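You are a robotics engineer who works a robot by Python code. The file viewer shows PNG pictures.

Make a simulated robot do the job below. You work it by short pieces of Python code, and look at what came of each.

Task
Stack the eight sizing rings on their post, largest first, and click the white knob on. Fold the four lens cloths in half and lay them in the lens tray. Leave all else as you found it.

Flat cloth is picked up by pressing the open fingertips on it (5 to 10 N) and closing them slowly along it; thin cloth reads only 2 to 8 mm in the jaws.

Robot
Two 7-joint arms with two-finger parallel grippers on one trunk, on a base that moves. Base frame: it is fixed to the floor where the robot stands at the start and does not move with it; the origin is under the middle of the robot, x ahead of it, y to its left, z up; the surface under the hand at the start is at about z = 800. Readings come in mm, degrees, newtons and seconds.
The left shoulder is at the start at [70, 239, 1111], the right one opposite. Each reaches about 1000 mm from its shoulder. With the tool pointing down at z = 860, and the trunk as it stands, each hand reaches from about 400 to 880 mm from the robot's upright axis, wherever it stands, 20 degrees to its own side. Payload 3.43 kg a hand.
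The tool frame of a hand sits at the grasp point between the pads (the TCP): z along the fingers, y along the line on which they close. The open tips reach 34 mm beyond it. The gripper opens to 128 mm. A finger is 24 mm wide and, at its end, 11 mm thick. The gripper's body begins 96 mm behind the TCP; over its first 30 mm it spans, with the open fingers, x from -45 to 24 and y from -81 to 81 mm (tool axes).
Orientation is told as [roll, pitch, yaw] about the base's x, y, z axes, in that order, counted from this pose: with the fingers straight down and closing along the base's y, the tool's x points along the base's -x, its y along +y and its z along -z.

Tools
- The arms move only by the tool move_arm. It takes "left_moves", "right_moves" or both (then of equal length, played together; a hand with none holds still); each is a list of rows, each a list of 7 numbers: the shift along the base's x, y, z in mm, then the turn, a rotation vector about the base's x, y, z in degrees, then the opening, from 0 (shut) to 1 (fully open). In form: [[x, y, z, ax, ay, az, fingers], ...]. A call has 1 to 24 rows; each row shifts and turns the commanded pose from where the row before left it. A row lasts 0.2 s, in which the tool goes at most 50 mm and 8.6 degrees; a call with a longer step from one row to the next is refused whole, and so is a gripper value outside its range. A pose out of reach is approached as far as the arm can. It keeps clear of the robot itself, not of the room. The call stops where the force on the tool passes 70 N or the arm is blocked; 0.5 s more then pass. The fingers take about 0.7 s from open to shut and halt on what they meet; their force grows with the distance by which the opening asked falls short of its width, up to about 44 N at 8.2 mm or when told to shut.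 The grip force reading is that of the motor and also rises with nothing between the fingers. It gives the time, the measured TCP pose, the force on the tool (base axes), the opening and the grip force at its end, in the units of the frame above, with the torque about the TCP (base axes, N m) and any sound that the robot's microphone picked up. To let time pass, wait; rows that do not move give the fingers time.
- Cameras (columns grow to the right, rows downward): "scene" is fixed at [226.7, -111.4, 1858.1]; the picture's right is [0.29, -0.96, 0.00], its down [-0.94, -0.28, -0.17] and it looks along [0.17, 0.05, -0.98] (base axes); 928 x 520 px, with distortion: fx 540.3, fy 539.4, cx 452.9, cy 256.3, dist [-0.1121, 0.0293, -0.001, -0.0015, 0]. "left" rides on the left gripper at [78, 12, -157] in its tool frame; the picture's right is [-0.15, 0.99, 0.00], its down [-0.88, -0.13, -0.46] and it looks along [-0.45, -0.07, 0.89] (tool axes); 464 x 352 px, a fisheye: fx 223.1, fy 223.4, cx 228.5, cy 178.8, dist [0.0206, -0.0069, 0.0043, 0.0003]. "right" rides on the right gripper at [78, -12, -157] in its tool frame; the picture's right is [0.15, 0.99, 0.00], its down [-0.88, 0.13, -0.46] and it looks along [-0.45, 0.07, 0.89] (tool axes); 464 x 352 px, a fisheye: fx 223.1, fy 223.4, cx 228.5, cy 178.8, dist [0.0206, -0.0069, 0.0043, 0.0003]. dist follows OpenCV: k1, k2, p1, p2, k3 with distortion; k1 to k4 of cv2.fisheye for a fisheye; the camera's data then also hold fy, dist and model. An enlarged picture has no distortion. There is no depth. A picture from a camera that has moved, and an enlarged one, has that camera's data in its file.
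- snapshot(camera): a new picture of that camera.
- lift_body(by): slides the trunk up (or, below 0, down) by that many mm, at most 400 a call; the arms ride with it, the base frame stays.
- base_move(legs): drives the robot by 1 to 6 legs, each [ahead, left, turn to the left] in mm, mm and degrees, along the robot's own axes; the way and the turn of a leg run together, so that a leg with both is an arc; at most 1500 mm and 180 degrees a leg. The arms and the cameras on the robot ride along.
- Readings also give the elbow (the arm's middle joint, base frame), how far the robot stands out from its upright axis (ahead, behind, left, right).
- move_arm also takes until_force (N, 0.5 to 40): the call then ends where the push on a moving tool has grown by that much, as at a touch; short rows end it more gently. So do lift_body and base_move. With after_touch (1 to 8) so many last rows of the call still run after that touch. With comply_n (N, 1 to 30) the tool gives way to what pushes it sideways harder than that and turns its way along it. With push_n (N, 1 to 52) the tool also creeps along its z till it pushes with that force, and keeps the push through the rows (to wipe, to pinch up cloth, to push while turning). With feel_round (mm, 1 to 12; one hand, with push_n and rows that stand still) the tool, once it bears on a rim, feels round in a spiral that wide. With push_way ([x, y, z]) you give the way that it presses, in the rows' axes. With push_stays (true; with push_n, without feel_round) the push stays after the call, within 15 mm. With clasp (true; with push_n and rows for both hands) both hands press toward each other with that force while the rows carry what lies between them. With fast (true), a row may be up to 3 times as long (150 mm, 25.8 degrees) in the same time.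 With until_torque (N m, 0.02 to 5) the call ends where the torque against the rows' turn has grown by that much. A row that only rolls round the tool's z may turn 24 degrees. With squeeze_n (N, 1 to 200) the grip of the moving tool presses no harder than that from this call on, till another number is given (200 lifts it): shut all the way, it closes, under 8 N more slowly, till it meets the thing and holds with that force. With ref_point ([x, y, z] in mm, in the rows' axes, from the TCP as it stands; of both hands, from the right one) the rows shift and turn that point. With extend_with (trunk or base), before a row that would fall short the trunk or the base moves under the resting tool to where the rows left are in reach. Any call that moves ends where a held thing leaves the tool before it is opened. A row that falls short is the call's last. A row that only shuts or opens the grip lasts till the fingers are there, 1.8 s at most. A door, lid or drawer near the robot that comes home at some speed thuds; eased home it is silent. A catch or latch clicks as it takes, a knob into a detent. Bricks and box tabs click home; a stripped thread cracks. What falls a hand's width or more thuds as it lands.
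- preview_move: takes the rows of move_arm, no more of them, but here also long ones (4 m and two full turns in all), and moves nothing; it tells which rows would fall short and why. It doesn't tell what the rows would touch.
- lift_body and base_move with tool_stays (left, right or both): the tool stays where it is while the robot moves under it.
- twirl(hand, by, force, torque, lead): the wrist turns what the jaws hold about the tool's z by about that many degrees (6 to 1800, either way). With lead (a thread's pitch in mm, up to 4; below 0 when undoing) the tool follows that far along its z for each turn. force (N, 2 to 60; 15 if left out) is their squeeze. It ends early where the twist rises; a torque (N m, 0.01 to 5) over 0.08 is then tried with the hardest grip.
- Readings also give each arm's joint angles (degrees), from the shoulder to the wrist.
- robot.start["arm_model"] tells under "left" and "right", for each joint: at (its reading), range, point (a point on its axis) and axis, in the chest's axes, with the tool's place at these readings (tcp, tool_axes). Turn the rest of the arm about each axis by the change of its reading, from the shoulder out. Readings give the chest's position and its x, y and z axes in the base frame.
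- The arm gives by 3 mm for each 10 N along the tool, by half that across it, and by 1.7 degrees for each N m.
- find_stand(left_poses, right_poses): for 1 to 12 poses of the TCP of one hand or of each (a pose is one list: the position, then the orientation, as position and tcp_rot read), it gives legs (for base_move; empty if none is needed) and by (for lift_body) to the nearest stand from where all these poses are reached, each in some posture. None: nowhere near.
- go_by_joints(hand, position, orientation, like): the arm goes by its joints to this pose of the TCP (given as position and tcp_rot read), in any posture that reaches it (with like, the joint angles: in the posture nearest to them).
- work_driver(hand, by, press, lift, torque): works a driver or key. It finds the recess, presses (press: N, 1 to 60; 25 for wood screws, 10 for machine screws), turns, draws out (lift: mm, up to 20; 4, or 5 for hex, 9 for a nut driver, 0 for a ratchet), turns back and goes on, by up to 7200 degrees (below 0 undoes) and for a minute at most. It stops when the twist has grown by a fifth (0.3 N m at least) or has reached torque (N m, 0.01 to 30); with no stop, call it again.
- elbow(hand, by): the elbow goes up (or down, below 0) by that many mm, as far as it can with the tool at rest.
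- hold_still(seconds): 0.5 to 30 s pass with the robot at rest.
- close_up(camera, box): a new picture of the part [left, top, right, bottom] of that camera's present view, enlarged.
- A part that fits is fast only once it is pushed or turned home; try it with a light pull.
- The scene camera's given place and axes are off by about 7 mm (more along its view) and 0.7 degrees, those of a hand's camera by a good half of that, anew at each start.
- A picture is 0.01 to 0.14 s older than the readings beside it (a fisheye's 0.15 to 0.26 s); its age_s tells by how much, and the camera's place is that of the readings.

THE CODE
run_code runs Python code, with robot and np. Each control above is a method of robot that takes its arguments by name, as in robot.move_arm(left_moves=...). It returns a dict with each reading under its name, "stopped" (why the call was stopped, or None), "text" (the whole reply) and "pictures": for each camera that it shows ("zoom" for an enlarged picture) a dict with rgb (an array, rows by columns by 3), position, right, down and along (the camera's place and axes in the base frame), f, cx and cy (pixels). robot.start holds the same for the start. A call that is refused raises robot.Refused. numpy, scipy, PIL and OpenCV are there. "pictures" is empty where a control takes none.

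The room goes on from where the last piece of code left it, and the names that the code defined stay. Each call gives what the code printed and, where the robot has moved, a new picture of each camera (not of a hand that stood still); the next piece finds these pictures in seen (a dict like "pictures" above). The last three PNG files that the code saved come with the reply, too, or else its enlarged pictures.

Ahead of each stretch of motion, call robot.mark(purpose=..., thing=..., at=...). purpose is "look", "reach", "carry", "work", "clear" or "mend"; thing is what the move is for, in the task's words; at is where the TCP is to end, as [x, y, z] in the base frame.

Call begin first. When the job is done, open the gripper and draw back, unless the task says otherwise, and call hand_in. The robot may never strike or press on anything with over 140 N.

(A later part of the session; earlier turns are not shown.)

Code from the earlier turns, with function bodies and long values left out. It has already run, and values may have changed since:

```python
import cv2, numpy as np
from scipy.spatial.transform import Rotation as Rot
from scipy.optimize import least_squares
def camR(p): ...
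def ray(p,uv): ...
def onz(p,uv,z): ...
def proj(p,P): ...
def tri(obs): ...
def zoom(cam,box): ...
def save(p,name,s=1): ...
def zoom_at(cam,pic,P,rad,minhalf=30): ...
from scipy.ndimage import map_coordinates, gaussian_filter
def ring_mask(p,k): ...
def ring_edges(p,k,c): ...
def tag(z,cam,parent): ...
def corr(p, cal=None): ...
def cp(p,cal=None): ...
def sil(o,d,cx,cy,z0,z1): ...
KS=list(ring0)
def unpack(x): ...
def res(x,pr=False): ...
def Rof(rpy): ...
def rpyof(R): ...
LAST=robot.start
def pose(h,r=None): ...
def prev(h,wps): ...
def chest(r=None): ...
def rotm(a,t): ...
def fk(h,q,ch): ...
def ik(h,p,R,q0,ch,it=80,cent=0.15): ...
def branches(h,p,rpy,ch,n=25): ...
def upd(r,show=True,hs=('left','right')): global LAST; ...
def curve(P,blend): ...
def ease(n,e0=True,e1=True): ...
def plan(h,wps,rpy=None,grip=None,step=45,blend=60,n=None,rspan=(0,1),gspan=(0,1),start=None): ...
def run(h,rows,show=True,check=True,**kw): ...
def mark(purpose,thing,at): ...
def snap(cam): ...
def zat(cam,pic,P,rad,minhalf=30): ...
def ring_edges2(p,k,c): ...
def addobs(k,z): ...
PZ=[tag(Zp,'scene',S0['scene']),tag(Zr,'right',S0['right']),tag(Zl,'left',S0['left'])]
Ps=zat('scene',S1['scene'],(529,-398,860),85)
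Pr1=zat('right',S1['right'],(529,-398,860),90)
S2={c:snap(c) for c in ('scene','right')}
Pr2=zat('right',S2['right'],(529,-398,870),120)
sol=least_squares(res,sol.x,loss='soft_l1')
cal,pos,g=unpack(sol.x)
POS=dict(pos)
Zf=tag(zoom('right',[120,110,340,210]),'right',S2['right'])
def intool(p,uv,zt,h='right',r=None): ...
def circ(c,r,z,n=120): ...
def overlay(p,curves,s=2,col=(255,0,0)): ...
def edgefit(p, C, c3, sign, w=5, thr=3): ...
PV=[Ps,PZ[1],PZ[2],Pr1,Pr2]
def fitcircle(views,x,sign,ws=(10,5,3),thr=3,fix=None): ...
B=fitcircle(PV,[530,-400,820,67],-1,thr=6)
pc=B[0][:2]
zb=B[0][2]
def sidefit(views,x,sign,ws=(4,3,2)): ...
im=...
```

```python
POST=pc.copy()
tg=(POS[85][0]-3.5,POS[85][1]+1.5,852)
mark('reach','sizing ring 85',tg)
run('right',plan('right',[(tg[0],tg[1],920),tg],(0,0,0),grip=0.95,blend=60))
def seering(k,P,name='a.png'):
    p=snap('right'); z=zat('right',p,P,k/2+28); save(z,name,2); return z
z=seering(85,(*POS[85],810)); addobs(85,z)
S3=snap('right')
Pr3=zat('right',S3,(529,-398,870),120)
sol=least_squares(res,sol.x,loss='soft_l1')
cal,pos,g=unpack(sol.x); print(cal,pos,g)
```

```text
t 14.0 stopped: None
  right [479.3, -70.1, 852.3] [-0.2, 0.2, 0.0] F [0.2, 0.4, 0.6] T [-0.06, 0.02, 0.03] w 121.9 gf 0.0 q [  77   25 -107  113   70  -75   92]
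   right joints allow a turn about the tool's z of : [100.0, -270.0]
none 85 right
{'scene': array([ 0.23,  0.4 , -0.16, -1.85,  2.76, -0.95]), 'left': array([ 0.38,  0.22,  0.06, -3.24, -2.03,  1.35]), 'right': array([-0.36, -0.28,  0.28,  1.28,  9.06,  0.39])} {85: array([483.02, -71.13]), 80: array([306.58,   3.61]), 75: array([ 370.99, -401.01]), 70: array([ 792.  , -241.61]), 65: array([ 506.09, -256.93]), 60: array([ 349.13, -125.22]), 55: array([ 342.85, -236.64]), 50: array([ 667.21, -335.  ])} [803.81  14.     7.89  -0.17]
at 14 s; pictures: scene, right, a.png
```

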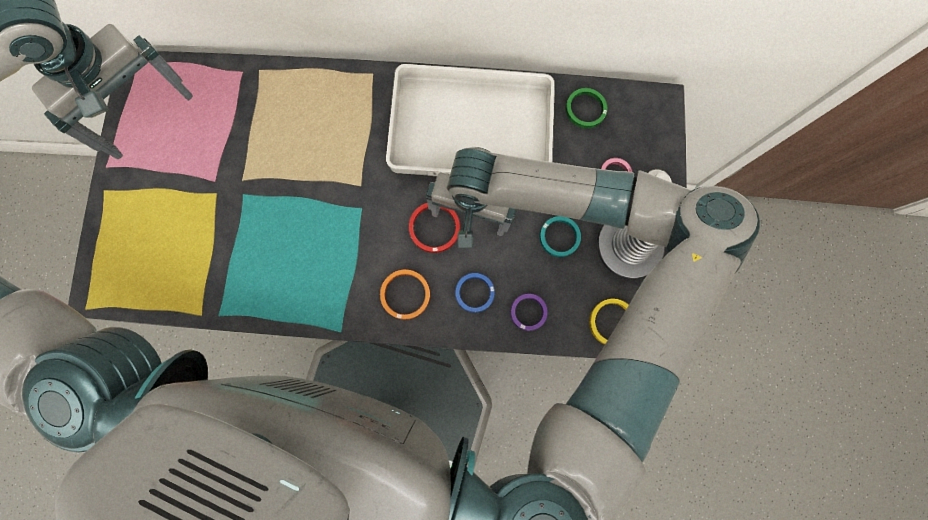

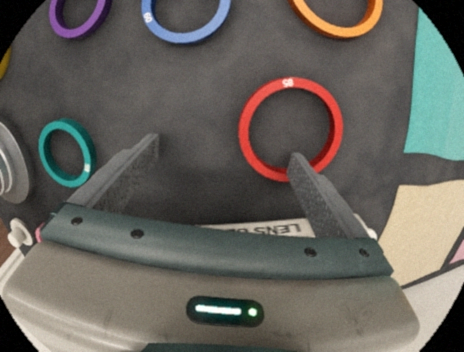

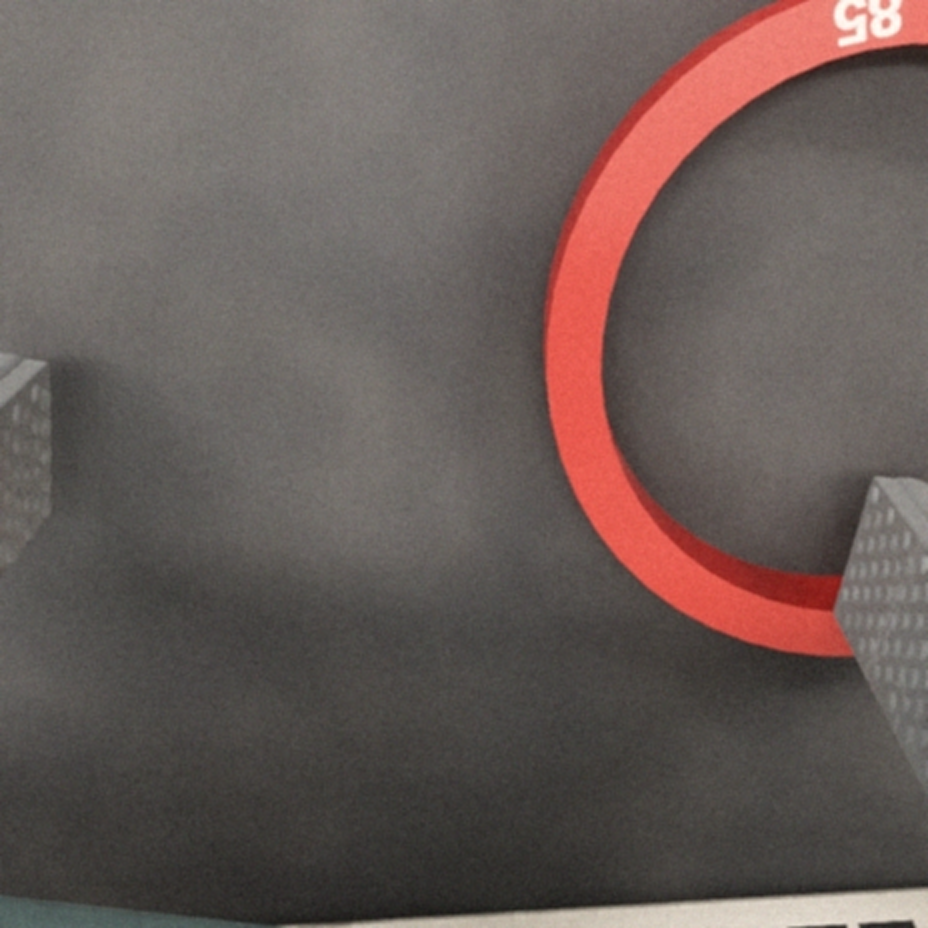

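```python
print(LAST['text'])
def ring_pts(z,k):
    # sub-pixel outline points that border the plain table
    m=ring_mask(z,k); m=cv2.morphologyEx(m,cv2.MORPH_CLOSE,np.ones((3,3),np.uint8))
    cs,h=cv2.findContours(m,cv2.RETR_LIST,cv2.CHAIN_APPROX_NONE)
    f=cv2.GaussianBlur(z['rgb'].astype(np.float32),(0,0),0.8); chroma=f.max(2)-f.min(2); q=[]; s=np.arange(-7,7.01,0.25); H,W=m.shape
    for c in cs:
        if len(c)<120: continue
        pts=c[::4,0].astype(float); t=np.roll(pts,-2,0)-np.roll(pts,2,0); nrm=np.c_[-t[:,1],t[:,0]]; nrm/=np.linalg.norm(nrm,axis=1)[:,None]+1e-9
        for a,n in zip(pts,nrm):
            if not(8<a[0]<W-9 and 8<a[1]<H-9): continue
            v=map_coordinates(chroma,[a[1]+s*n[1],a[0]+s*n[0]],order=1,mode='nearest')
            if v[s>3].mean()>v[s<-3].mean(): v=v[::-1]; n=-n
            bg=np.median(v[s>4]); fg=np.median(v[(s<-2.5)&(s>-5)])
            if fg-bg<15 or bg>28: continue
            th=(fg+bg)/2; i=np.where(v>th)[0]
            if len(i)==0 or i[-1]>=len(s)-1: continue
            i=i[-1]; q.append(a+n*(s[i]+0.25*(v[i]-th)/(v[i]-v[i+1])))
    return np.array(q)
def fitring(zs,k,c0,zb=None,free_z=True):
    zb=TZ if zb is None else zb
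    D=[(cp(z)['position'],ray(cp(z),ring_pts(z,k))) for z in zs]
    def f(x):
        out=[]
        for o,d in D:
            a,b=sil(o,d,x[0],x[1],x[2] if free_z else zb,(x[2] if free_z else zb)+14); a=a-(k/2+7.9); b=b-(k/2-0.15)
            out.append(np.where(np.abs(a)<np.abs(b),a,b))
        return np.concatenate(out)
    best=None
    for dx,dy in [(0,0),(5,0),(-5,0),(0,5),(0,-5)]:
        x=np.array([c0[0]+dx,c0[1]+dy,zb])
        for fs in (3,0.3): s=least_squares(f,x,loss='cauchy',f_scale=fs); x=s.x
        if best is None or s.cost<best.cost: best=s
    return best.x,np.median(np.abs(best.fun)).round(2),len(best.fun)
TZ=g[0]
c0=onz(cp(S3),(291,128),TZ+14); print(c0)
z=zat('right',S3,c0,75); print(fitring([z],85,c0))
Ss=snap('scene'); zs=zat('scene',Ss,c0,75); print(fitring([zs],85,c0,free_z=False))
save(z,'a.png',2); save(zs,'b.png')
```

```text
time: 14.0
left_position: [419.2, 432.2, 1132.2]
left_tcp_rot: [0.1, -0.2, 59.9]
left_force: [0.4, -0.3, 0.0]
left_wrist_torque: [0.04, 0.07, 0.01]
left_gripper_width: 127.9
left_gripper_force: 0.1
left_joint angles: [110.0, 80.4, -97.9, 128.2, -80.4, 97.3, -72.0]
left_elbow: [169.0, 656.0, 1323.0]
right_position: [479.3, -70.1, 852.3]
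right_tcp_rot: [-0.2, 0.2, 0.0]
right_force: [0.2, 0.4, 0.6]
right_wrist_torque: [-0.06, 0.02, 0.03]
right_gripper_width: 121.9
right_gripper_force: 0.0
right_joint angles: [76.8, 25.1, -106.9, 112.8, 69.6, -74.7, 92.3]
right_elbow: [458.0, -393.0, 1191.0]
right joints allow a turn about the tool's z of: [100.0, -270.0]
trunk travel left (down, up): [-771.0, 169.0]
robot x, y, heading: [-3.2, 1.1, 0.1]
stands out: [550.0, 300.0, 730.0, 460.0]
chest position: [4.3, 1.8, 1291.2]
chest axes: [[1.0, 0.0, -0.0033], [0.0, 1.0, -0.0014], [0.0033, 0.0014, 1.0]]
[449.27 -15.93 817.81]
(array([453.6 , -12.23, 803.78]), np.float64(0.1), 335)
(array([451.74, -11.22, 803.81]), np.float64(0.09), 506)
at 14 s; pictures: a.png, b.png
```

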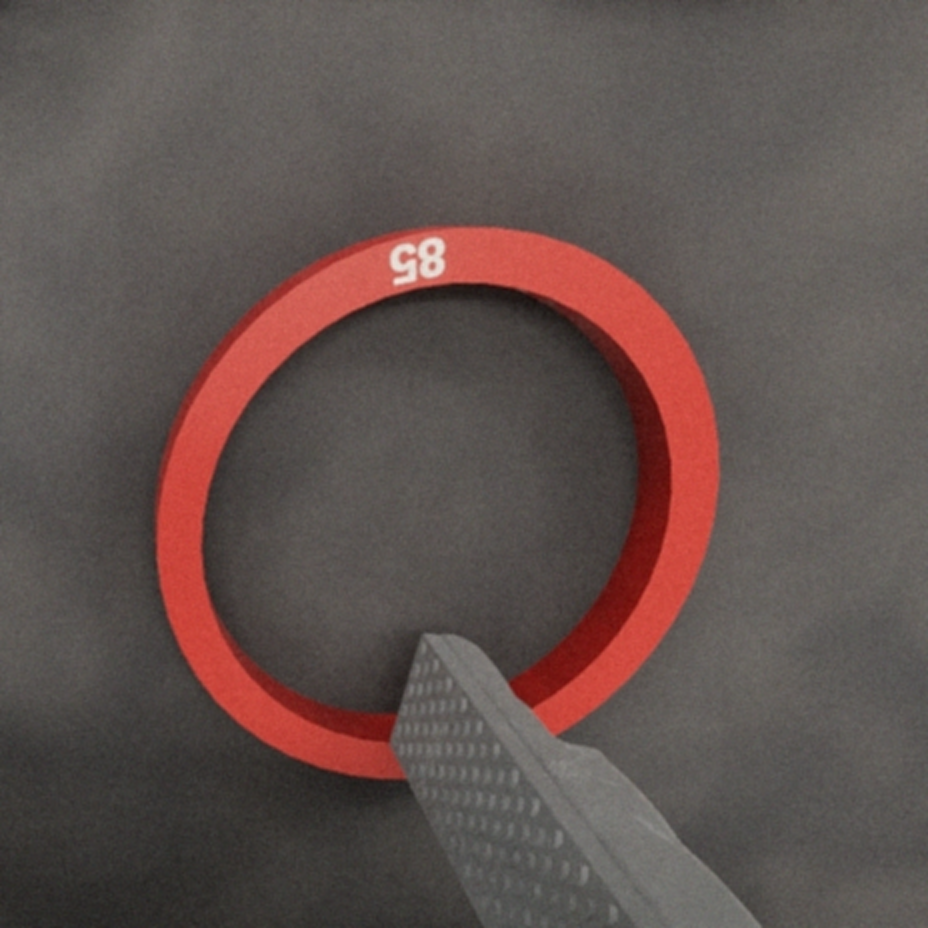

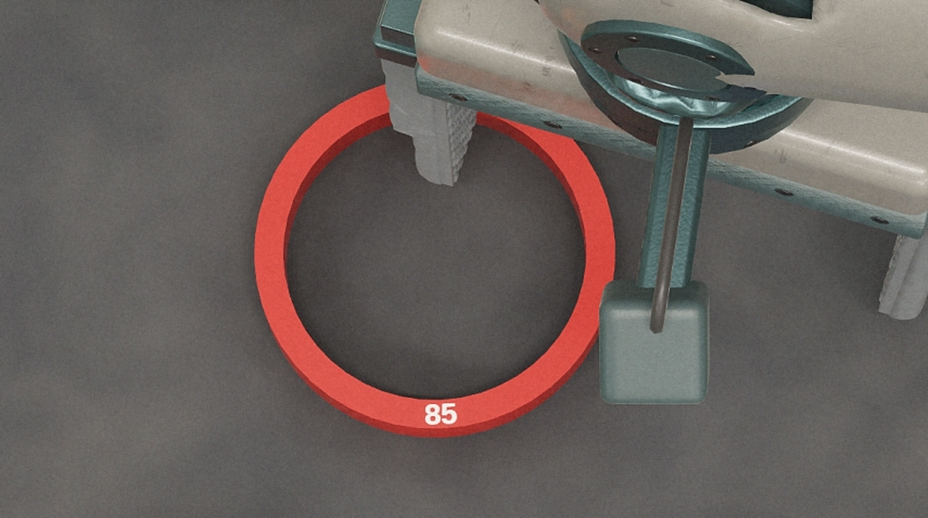

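```python
POS[85]=np.array([453.2,-12.0])
tg=(POS[85][0]-3.5,POS[85][1]+1.5,854)
mark('mend','sizing ring 85, found shifted',tg)
p=pose('right')[0]
run('right',plan('right',[(p[0],p[1],878),(tg[0],tg[1],878),tg],(0,0,0),grip=0.95,blend=22,step=25))
S4=snap('right'); z=zat('right',S4,(*POS[85],810),80); print(fitring([z],85,POS[85])); save(z,'a.png',2)
```

```text
t 15.6 stopped: None
  right [449.8, -9.8, 854.4] [-0.2, 0.1, 0.0] F [0.1, -0.1, 0.2] T [0.02, -0.01, 0.01] w 121.9 gf 0.1 q [  76   17 -106  113   69  -77  100]
   right joints allow a turn about the tool's z of : [90.0, -280.0]
(array([451.77, -10.27, 799.44]), np.float64(0.1), 341)
at 16 s; pictures: scene, right, a.png
```

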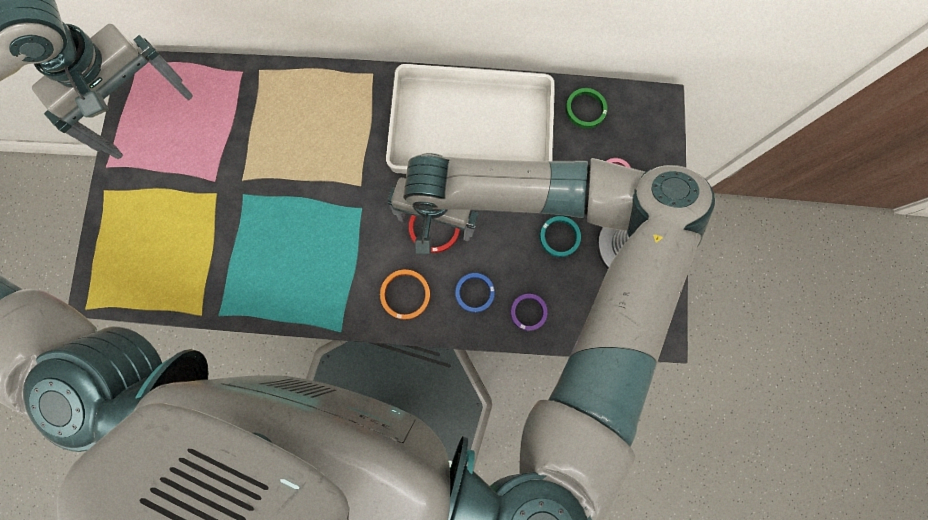

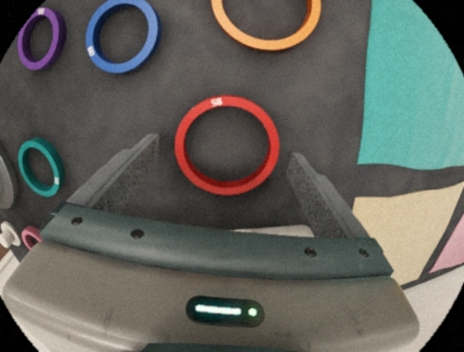

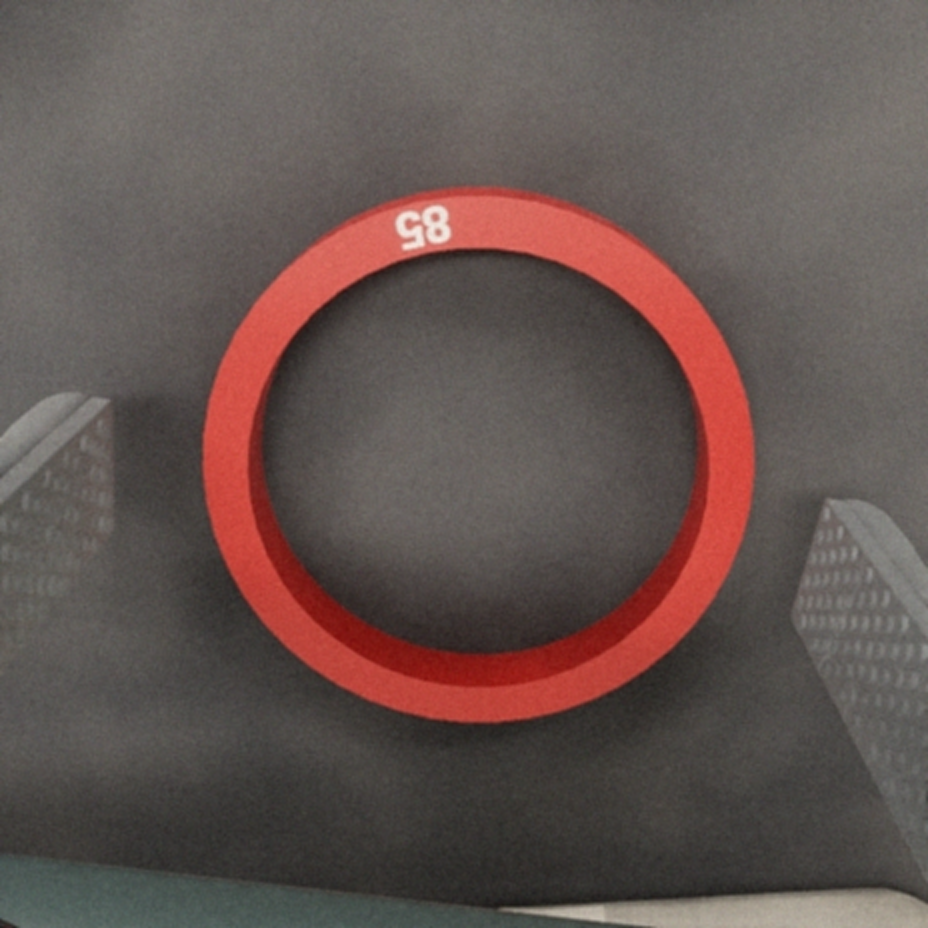

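```python
S4=snap('right'); z=zat('right',S4,(*POS[85],810),80); print(fitring([z],85,POS[85]), fitring([z],85,POS[85],zb=795))
for k in (60,55,65): print(k,POS[k],fitring([zat('right',S4,(*POS[k],810),k/2+25)],k,POS[k]))
mark('reach','sizing ring 85',(449,-10,837))
rows=[[-0.5,0,-8,0,0,0,.93],[0,0,-4,0,0,0,.91]]+[[0,0,-2,0,0,0,.91]]*7+[[0,0,3,0,0,0,.91]]
r=run('right',rows,until_force=4,after_touch=1); print(r['text'][:400])
```

```text
(array([451.76, -10.27, 799.44]), np.float64(0.1), 341) (array([451.76, -10.27, 799.44]), np.float64(0.1), 341)
60 [ 349.13 -125.22] (array([ 349.35, -124.5 ,  798.71]), np.float64(0.06), 341)
55 [ 342.85 -236.64] (array([ 342.88, -236.97,  797.65]), np.float64(0.12), 176)
65 [ 506.09 -256.93] (array([ 506.54, -256.49,  798.35]), np.float64(0.06), 337)
t 18.6 stopped: None
  right [449.8, -9.8, 836.2] [0.1, 0.0, 0.0] F [0.2, 0.1, -0.3] T [-0.03, 0.02, 0.01] w 115.9 gf 0.1 q [  74   17 -107  112   67  -76  100]
   right joints allow a turn about the tool's z of : [100.0, -280.0]
   a touch in row 9; it went on from row 10 : 
time: 18.6
left_position: [419.3, 432.3, 1132.3]
left_tcp_rot: [0.1, -0.2, 59.9]
left_force: [0.2, -0.3, 0.2]
left_wrist_torque: [0.06, 0.03, 0.01]
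left_gripper_width: 127.9
left_gripper_force: 0.0
left_joint angles: [110.1, 80.3, -97.8, 128.1, -80.2, 97.5, -71.9]
left_elbow: [169.0, 656.0, 1322.0]
right_position: [449.8, -9.8, 836.2]
right_tcp_rot: [0.1, 0.0, 0.0]
right_force: [0.2, 0.1, -0.3]
ri
at 19 s; pictures: scene, right, 143_zoom.png, 144_zoom.png, 145_zoom.png
```

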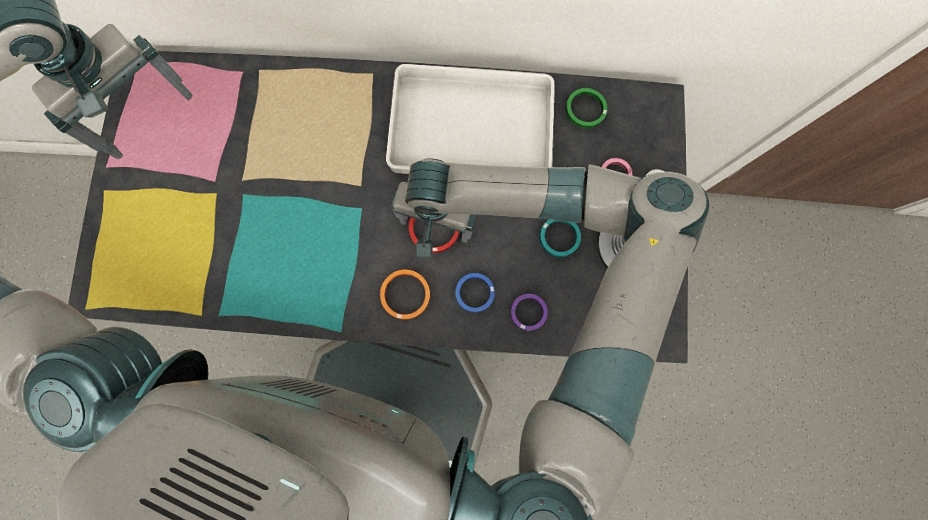

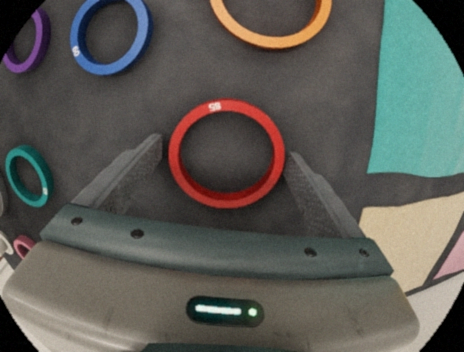

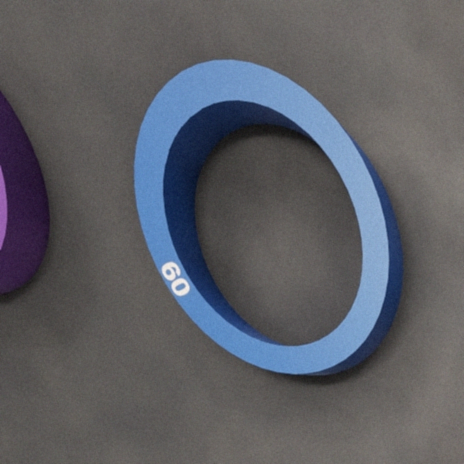

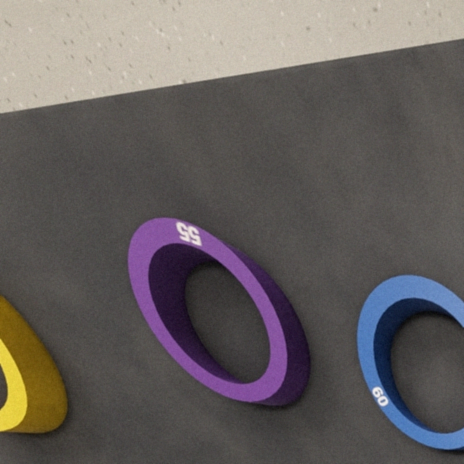

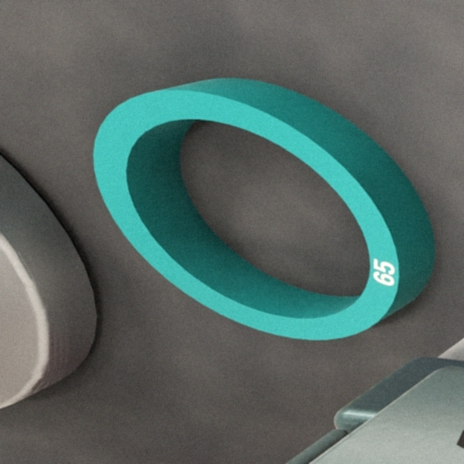

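```python
def settle(t=0.5): return upd(robot.hold_still(seconds=t),False)
print(S4['age_s'],S4['position'])
settle()
S5=snap('right'); print(S5['age_s'],S5['position'],LAST['right_position'],LAST['time'])
z=zat('right',S5,(*POS[85],810),80); print(fitring([z],85,POS[85])); save(z,'a.png',2)
for k in (60,65): print(k,POS[k],fitring([zat('right',S5,(*POS[k],810),k/2+25)],k,POS[k]))
```

```text
0.22 [ 371.6  -20.1 1010.8]
0.211 [371.5 -21.2 992.8] [450.0, -10.1, 836.5] 19.1
(array([452.49, -10.87, 803.66]), np.float64(0.11), 343)
60 [ 349.13 -125.22] (array([ 350.11, -125.04,  803.33]), np.float64(0.05), 359)
65 [ 506.09 -256.93] (array([ 507.23, -257.18,  802.97]), np.float64(0.04), 343)
at 19 s; pictures: scene, a.png
```

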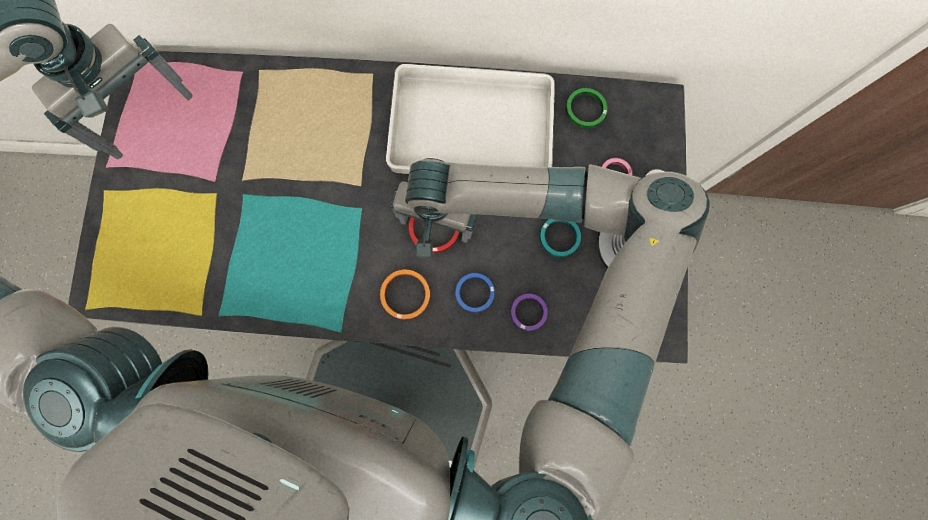

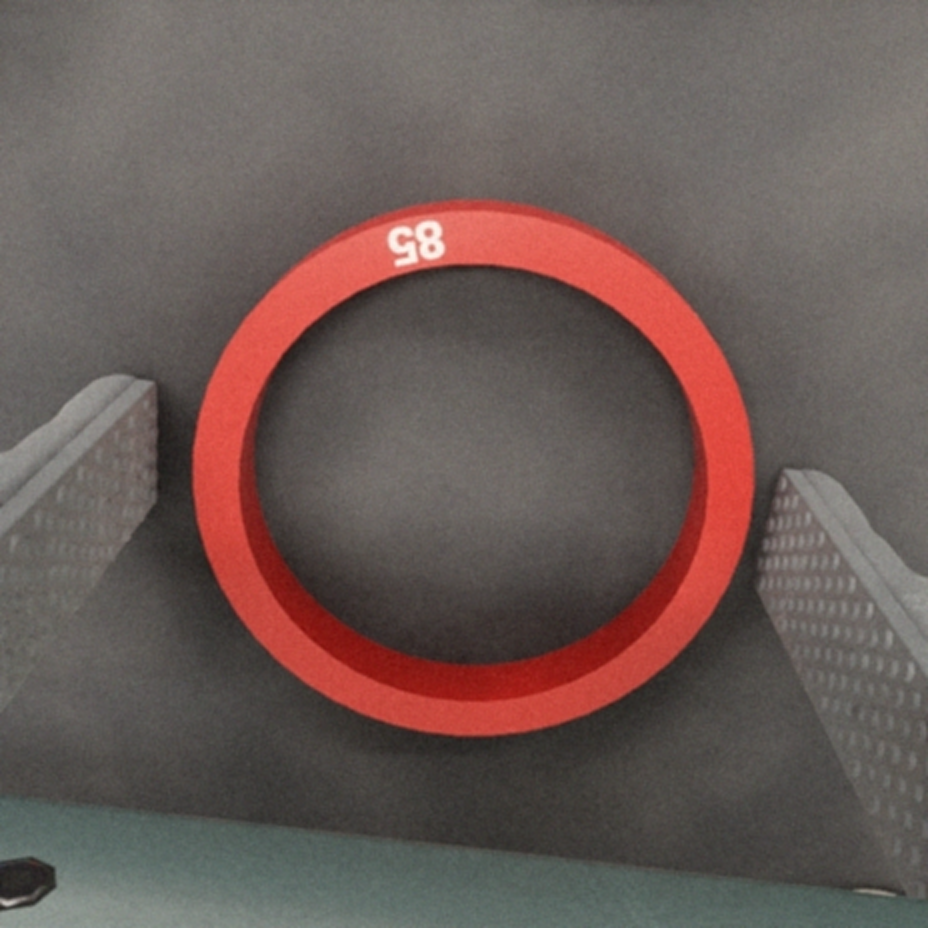

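```python
DZ=3.4   # the vision frame stands this much above the arm's frame
mark('reach','sizing ring 85',pose('right')[0])
run('right',[[0,0,0,0,0,0,0.0]],squeeze_n=20)
tg=(POST[0]-2.7,POST[1]+1.2,990)
mark('carry','sizing ring 85',tg)
p=pose('right')[0]
run('right',plan('right',[(p[0],p[1]-10,900),(505,-260,1003),(tg[0],tg[1],1003),tg],(0,0,0),blend=[50,60,12]))
settle(); 
S6=snap('right'); t,R=pose('right'); print(t,rpyof(R))
z=zat('right',S6,t+[3,-1,-30],80); rr=fitring([z],85,t[:2]+[3,-1],zb=t[2]-33); print(rr,rr[0]-t); save(z,'a.png',2)
```

```text
t 20.7 stopped: None
  right [449.7, -10.2, 837.1] [0.0, 0.0, 0.0] F [1.0, -0.8, 2.1] T [0.07, 0.07, -0.04] w 100.1 gf 16.9 q [  74   17 -107  112   67  -76  100]
   left_mean force : [0.15, -0.29, 0.0]
   right_mean force : [0.16, 0.07, 0.0]
   right joints allow a turn about the tool's z of : [100.0, -280.0]
t 24.2 stopped: None
  right [527.9, -397.8, 989.7] [0.0, -0.1, 0.0] F [0.1, -0.3, -0.6] T [0.05, 0.03, 0.01] w 100.1 gf 16.3 q [  92   66 -102  113   86  -80   47]
   right joints allow a turn about the tool's z of : [120.0, -220.0]
[ 527.9 -397.7  989.7] [ 0.  -0.1  0. ]
(array([ 530.92, -399.76,  955.93]), np.float64(0.12), 391) [  3.02  -2.06 -33.77]
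at 25 s; pictures: scene, right, a.png
```

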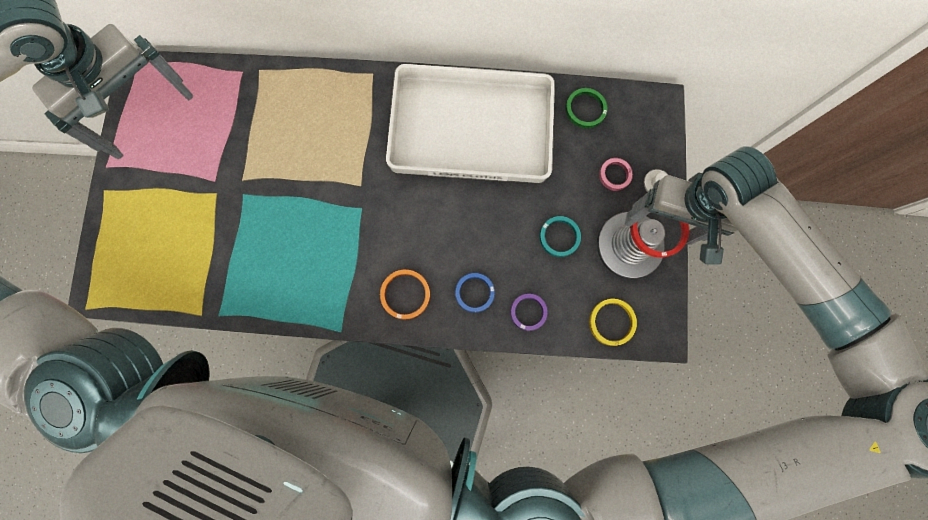

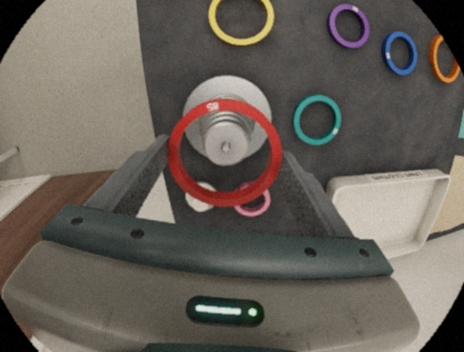

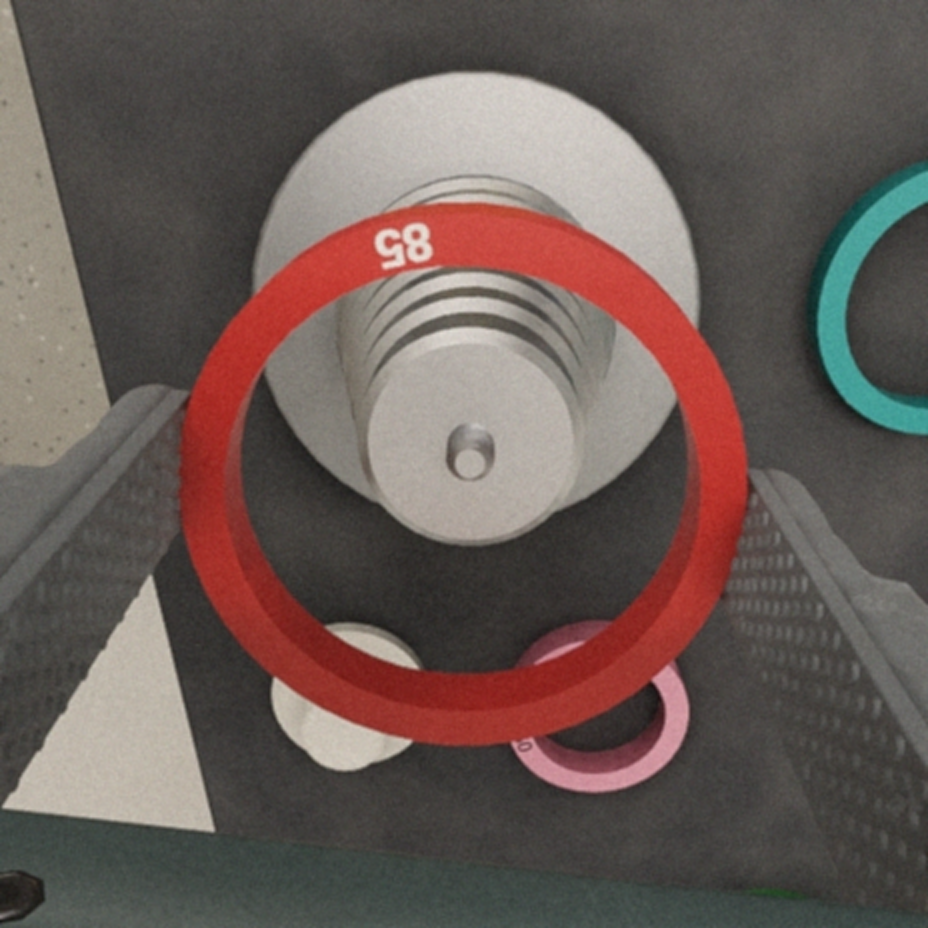

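```python
Z6=z
print(fitcircle([z],[*POST,818.65,67.46],-1,thr=6,ws=(8,4,3),fix={2:818.65,3:67.46}))
print(fitcircle([z],[*POST,930.6,23.85],-1,thr=4,ws=(5,3,3),fix={2:930.6,3:23.85}))
print('pin tip',onz(cp(z),((470.5+.5)/2-.5,(461+.5)/2-.5),944))
print('pin',tri([(cp(z),(235,230.2)),(cp(Pr2),(159,306.5)),(cp(Ps),(551,206))]))
for k in (75,65,55,60): print(k,POS[k],fitring([zat('right',S6,(*POS[k],810),k/2+25)],k,POS[k]))
save(overlay(z,[circ(POST,67.46,818.65),circ(POST,23.85,930.6),[[*POST,944]]]),'a.png')
```

```text
(array([ 531.33, -398.87,  818.65,   67.46]), np.float64(0.15560902526731013), 99)
(array([ 531.19, -398.78,  930.6 ,   23.85]), np.float64(0.11945552907004853), 91)
pin tip [ 530.72 -398.67  944.  ]
pin (array([ 529.96, -398.9 ,  943.82]), [np.float64(0.7834388715171524), np.float64(0.5750860913854801), np.float64(0.32255322067132713)])
75 [ 370.99 -401.01] (array([ 371.28, -401.01,  803.76]), np.float64(0.13), 384)
65 [ 506.09 -256.93] (array([ 506.56, -256.67,  803.11]), np.float64(0.05), 393)
55 [ 342.85 -236.64] (array([ 343.17, -236.39,  803.49]), np.float64(0.1), 266)
60 [ 349.13 -125.22] (array([ 349.28, -124.72,  803.22]), np.float64(0.1), 245)
at 25 s; pictures: a.png
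```

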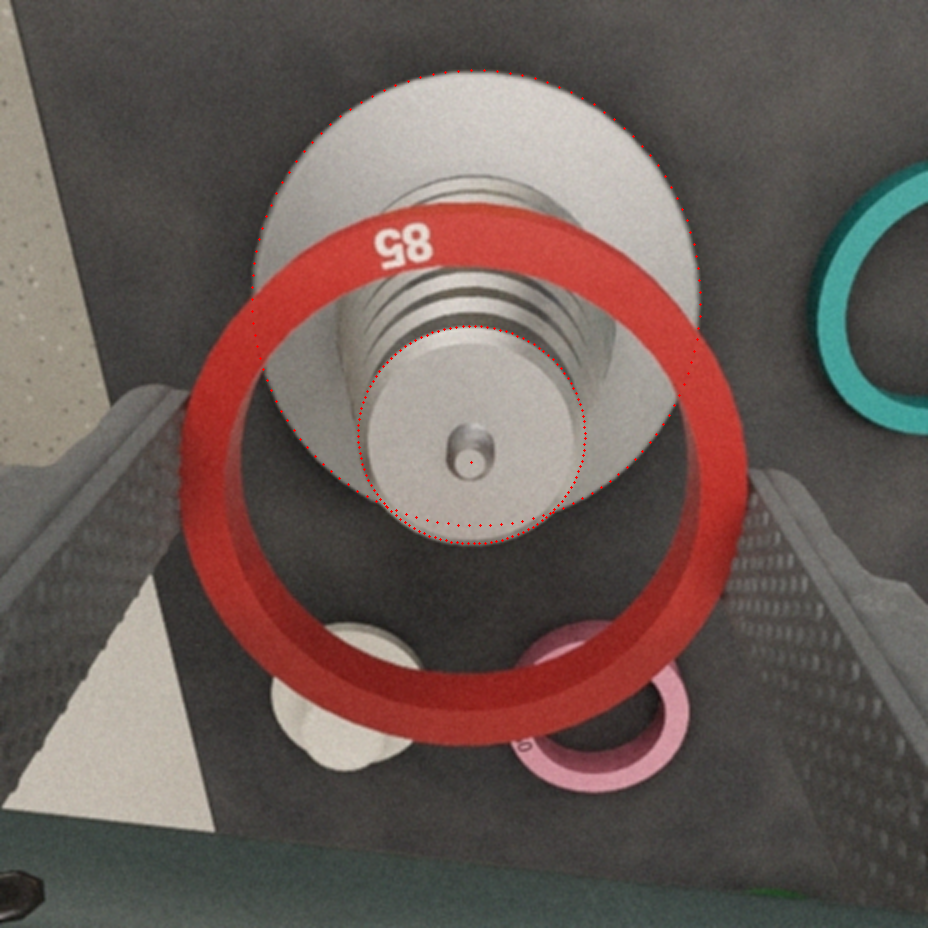

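```python
POST=np.array([531.2,-398.8]); ZB=818.65
def seat(k,off):
    i=(85-k)//5; tg=np.array([*POST,ZB+14.0*i])-off
    mark('carry','sizing ring %d'%k,tg)
    p=pose('right')[0]; up=tg+[0,0,19]
    if p[2]-up[2]>12:
        run('right',plan('right',[(tg[0],tg[1],p[2]-min(25,(p[2]-up[2])/2)),up],(0,0,0),blend=10,step=32))
    p,R=pose('right'); rv=np.degrees(Rot.from_matrix(Rof((0,0,0))@R.T).as_rotvec()); d=tg-p
    rows=[[float(d[0]),float(d[1]),-4.,*map(float,rv),0.]]; rem=-d[2]-4+1.0
    n=int(np.ceil(rem/4)); rows+=[[0,0,-float(rem/n),0,0,0,0.]]*n
    r=run('right',rows,until_force=5); print('target',tg); return tg
tg=seat(85,np.array([3.02,-2.06,-33.77]))
```

```text
t 26.1 stopped: None
  right [528.7, -396.6, 872.1] [0.0, -0.1, 0.0] F [0.4, 0.1, -0.3] T [-0.03, 0.06, -0.02] w 100.1 gf 16.9 q [  81   62 -107  107   78  -67   48]
   right joints allow a turn about the tool's z of : [120.0, -220.0]
t 28.1 stopped: stopped in row 6 (right hand): the force on the tool changed by as much as was asked; the commanded pose now lies on the row's line, as far along as the tool got
  right [527.7, -396.8, 853.0] [0.0, 0.0, 0.0] F [0.3, 0.2, -0.1] T [0.0, 0.05, 0.02] w 100.1 gf 16.5 q [  79   61 -107  106   76  -66   48]
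   right joints allow a turn about the tool's z of : [120.0, -220.0]
   stopped in row 6 (right hand) : the force on the tool changed by as much as was asked; the commanded pose now lies on the row's line, as far along as the tool got
target [ 528.18 -396.74  852.42]
at 28 s; pictures: scene, right
```

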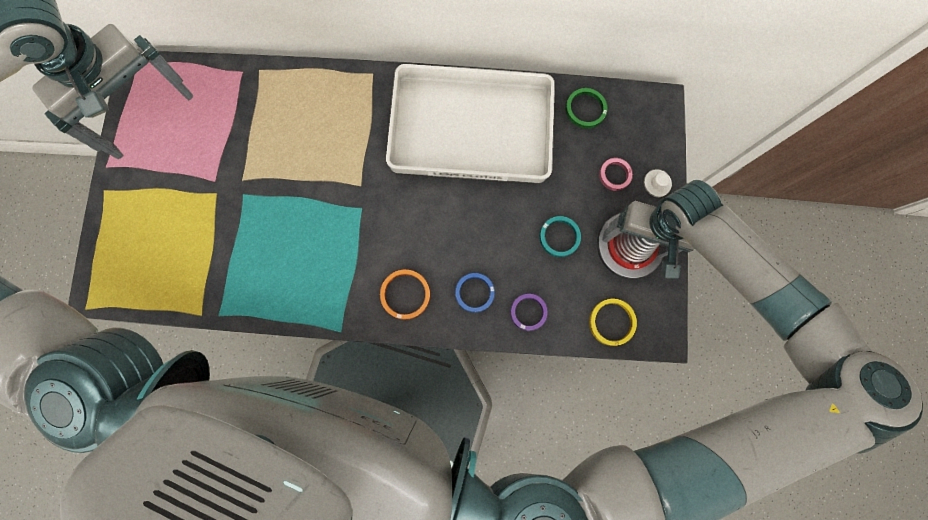

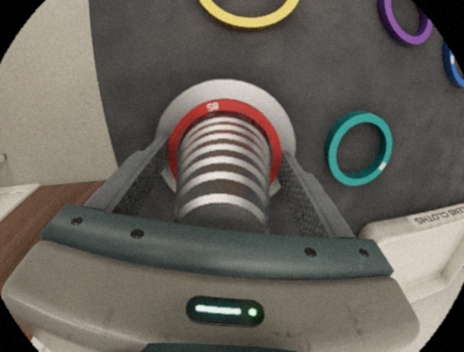

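```python
OFF=np.array([3.0,-2.0])
def opening(k): return min(1.0,(k+16+18)/128)
def release(k):
    p=pose('right')[0]; mark('clear','sizing ring %d'%k,p+[0,0,30])
    run('right',[[0,0,0,0,0,0,opening(k)]],show=False)
def hover(k,via,blend=50,z=860,yaw=0):
    c=POS[k]-Rot.from_euler('z',yaw,degrees=True).as_matrix()[:2,:2]@OFF; tg=(c[0],c[1],z)
    mark('reach','sizing ring %d'%k,tg)
    run('right',plan('right',list(via)+[(c[0],c[1],z+40),tg],(0,0,yaw),grip=opening(k),blend=blend,gspan=(0.45,0.85),rspan=(0.3,0.9)))
    return look(k)
def look(k):
    settle(); s=snap('right'); zz=zat('right',s,(*POS[k],810),k/2+35); f=fitring([zz],k,POS[k]); print('ring',k,f,'was',POS[k]); save(zz,'a.png')
    return f
release(85)
f=hover(80,[(524,-397,893),(440,-392,925)],blend=[25,50,40])
```

```text
t 32.7 stopped: None
  right [304.6, 5.6, 859.6] [0.2, 0.0, -0.1] F [0.2, -0.3, -0.1] T [0.03, 0.04, 0.01] w 115.9 gf 0.2 q [  67   12 -106  131   59  -90  123]
   right joints allow a turn about the tool's z of : [70.0, -330.0]
ring 80 (array([307.02,   4.37, 803.97]), np.float64(0.16), 354) was [306.58   3.61]
at 33 s; pictures: scene, right, a.png
```

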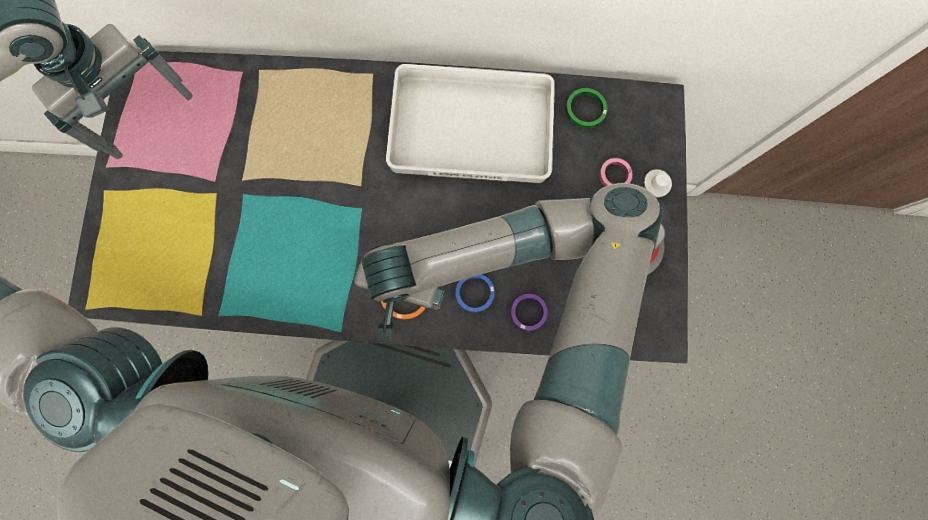

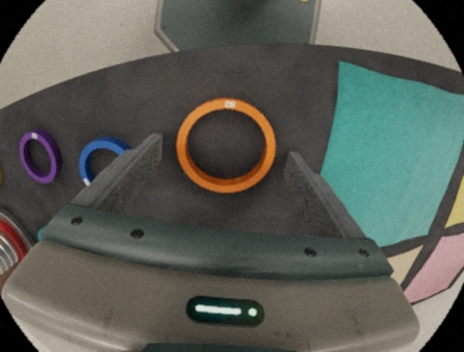

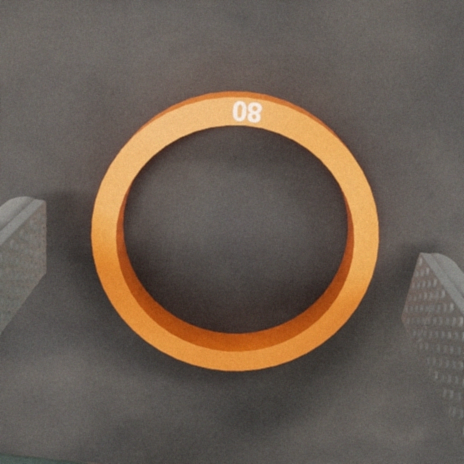

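```python
def grab(k,f,yaw=0):
    POS[k]=f[0][:2]; c=POS[k]-Rot.from_euler('z',yaw,degrees=True).as_matrix()[:2,:2]@OFF; tg=np.array([*c,837.5])
    mark('reach','sizing ring %d'%k,tg)
    rows=plan('right',[tg],(0,0,yaw),step=14)
    r=run('right',rows+[[0,0,0,0,0,0,rows[-1][6]],[0,0,0,0,0,0,0.]],squeeze_n=20)
    assert abs(r['right_gripper_width']-(k+15))<2.5 and r['stopped'] is None
def overpost(k,via,blend):
    tg=(POST[0]-OFF[0],POST[1]-OFF[1],988)
    mark('carry','sizing ring %d'%k,tg)
    r=run('right',plan('right',list(via)+[(tg[0],tg[1],1000),tg],(0,0,0),blend=list(blend)+[12],rspan=(0.15,0.8)))
    settle(); s=snap('right'); t,R=pose('right')
    z=zat('right',s,t+[3,-1,-30],80); rr=fitring([z],k,t[:2]+OFF,zb=t[2]-34); off=rr[0]-t
    top=fitcircle([z],[*POST,930.6,23.85],-1,thr=4,ws=(5,3,3),fix={2:930.6,3:23.85})
    print('in hand',off,rr[1:],'post top',top); save(z,'a.png',2)
    return off,top
grab(80,f)
p=pose('right')[0]
off,top=overpost(80,[(p[0]+5,p[1]-5,890),(470,-270,1000)],[40,70])
```

```text
t 35.6 stopped: None
  right [303.8, 6.7, 837.9] [-0.1, 0.0, -0.1] F [0.3, -0.5, 0.3] T [-0.02, 0.03, 0.04] w 95.0 gf 17.1 q [  65   12 -108  129   57  -89  121]
   left_mean force : [0.44, -0.2, 0.45]
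   right_mean force : [0.17, -0.26, 0.33]
   right joints allow a turn about the tool's z of : [70.0, -330.0]
t 39.4 stopped: None
  right [528.2, -396.1, 987.7] [-0.1, 0.3, -0.1] F [0.1, 0.0, -0.6] T [-0.01, -0.02, 0.0] w 95.0 gf 16.7 q [ 87  66 -97 112  85 -82  47]
   right joints allow a turn about the tool's z of : [120.0, -220.0]
in hand [  2.97  -1.99 -34.08] (np.float64(0.16), 280) post top (array([ 531.32, -398.69,  930.6 ,   23.85]), np.float64(0.12046523391679642), 101)
at 40 s; pictures: scene, right, a.png
```

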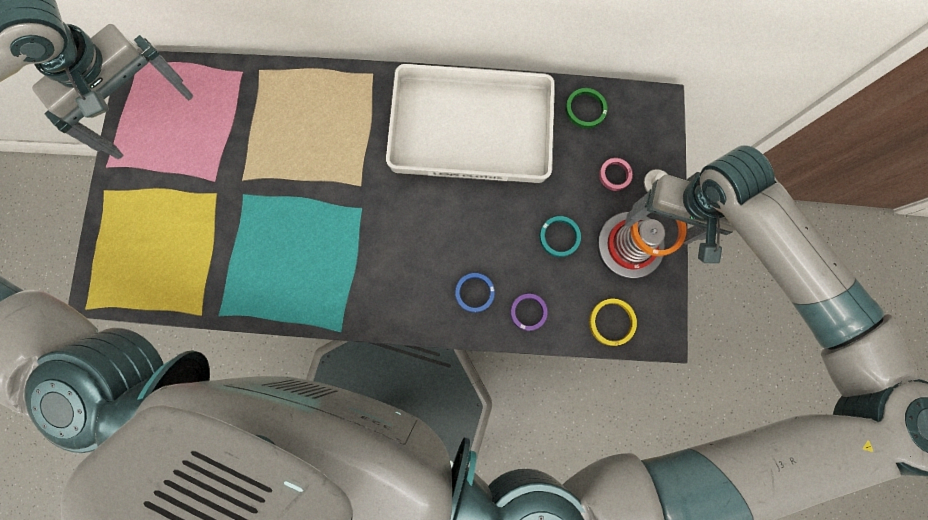

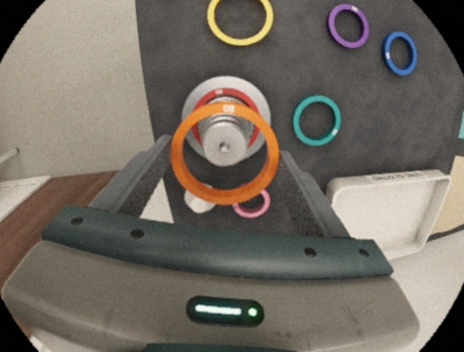

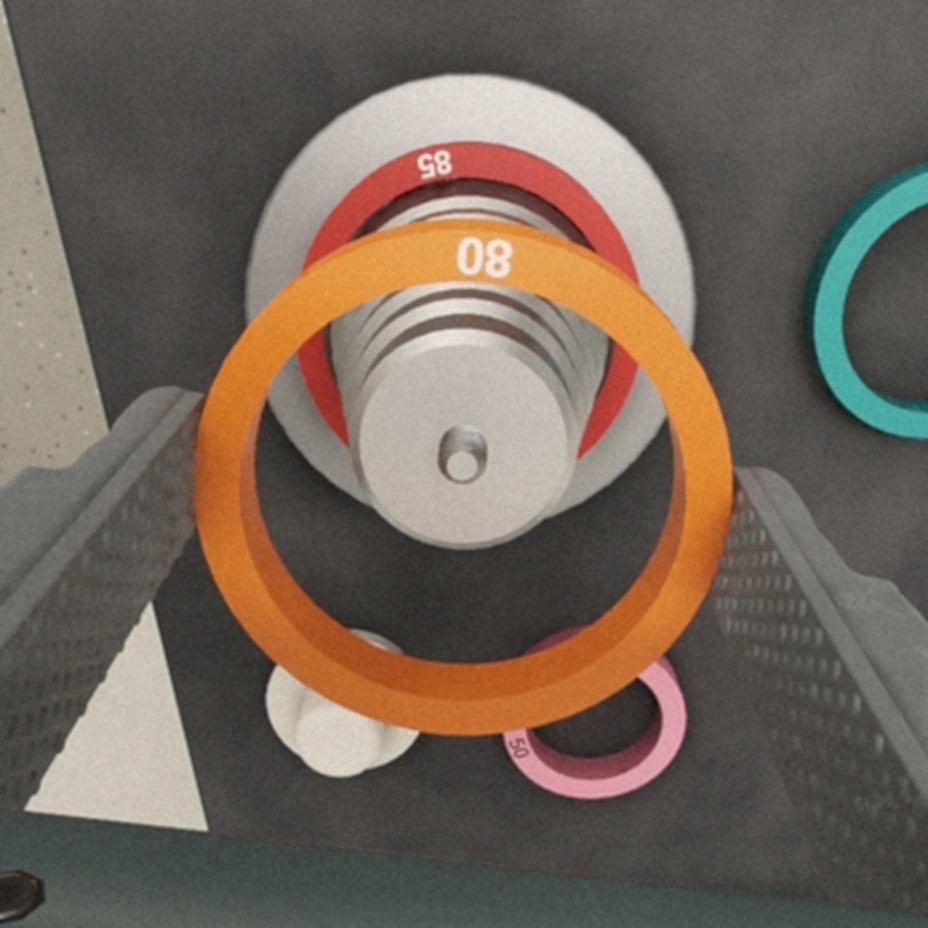

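```python
def seat_ok(k,off):
    tg=seat(k,off); p=pose('right')[0]
    assert abs(p[2]-tg[2])<2.0, 'not at seat height'
seat_ok(80,off); release(80)
p=pose('right')[0]
f=hover(75,[(p[0]-4,p[1],p[2]+40)],blend=[30,35])
```

```text
t 41.3 stopped: None
  right [527.7, -396.9, 885.8] [0.0, -0.1, 0.4] F [0.0, 0.6, 0.4] T [-0.11, -0.03, 0.01] w 95.0 gf 17.2 q [  78   63 -101  108   78  -71   47]
   right joints allow a turn about the tool's z of : [120.0, -220.0]
t 42.8 stopped: None
  right [528.6, -397.1, 867.5] [-0.1, 0.0, -0.1] F [0.3, -0.5, 2.6] T [-0.12, 0.15, 0.03] w 95.0 gf 16.9 q [  76   62 -102  106   76  -69   47]
   right joints allow a turn about the tool's z of : [120.0, -220.0]
target [ 528.23 -396.81  866.73]
t 45.2 stopped: None
  right [368.4, -398.5, 860.6] [0.1, 0.2, 0.0] F [-0.2, -0.1, 0.2] T [-0.01, -0.02, 0.02] w 109.9 gf 0.2 q [  71   77 -106  131   63  -68   60]
   right joints allow a turn about the tool's z of : [110.0, -240.0]
ring 75 (array([ 371.24, -401.04,  803.77]), np.float64(0.13), 351) was [ 370.99 -401.01]
at 46 s; pictures: scene, right, a.png
```

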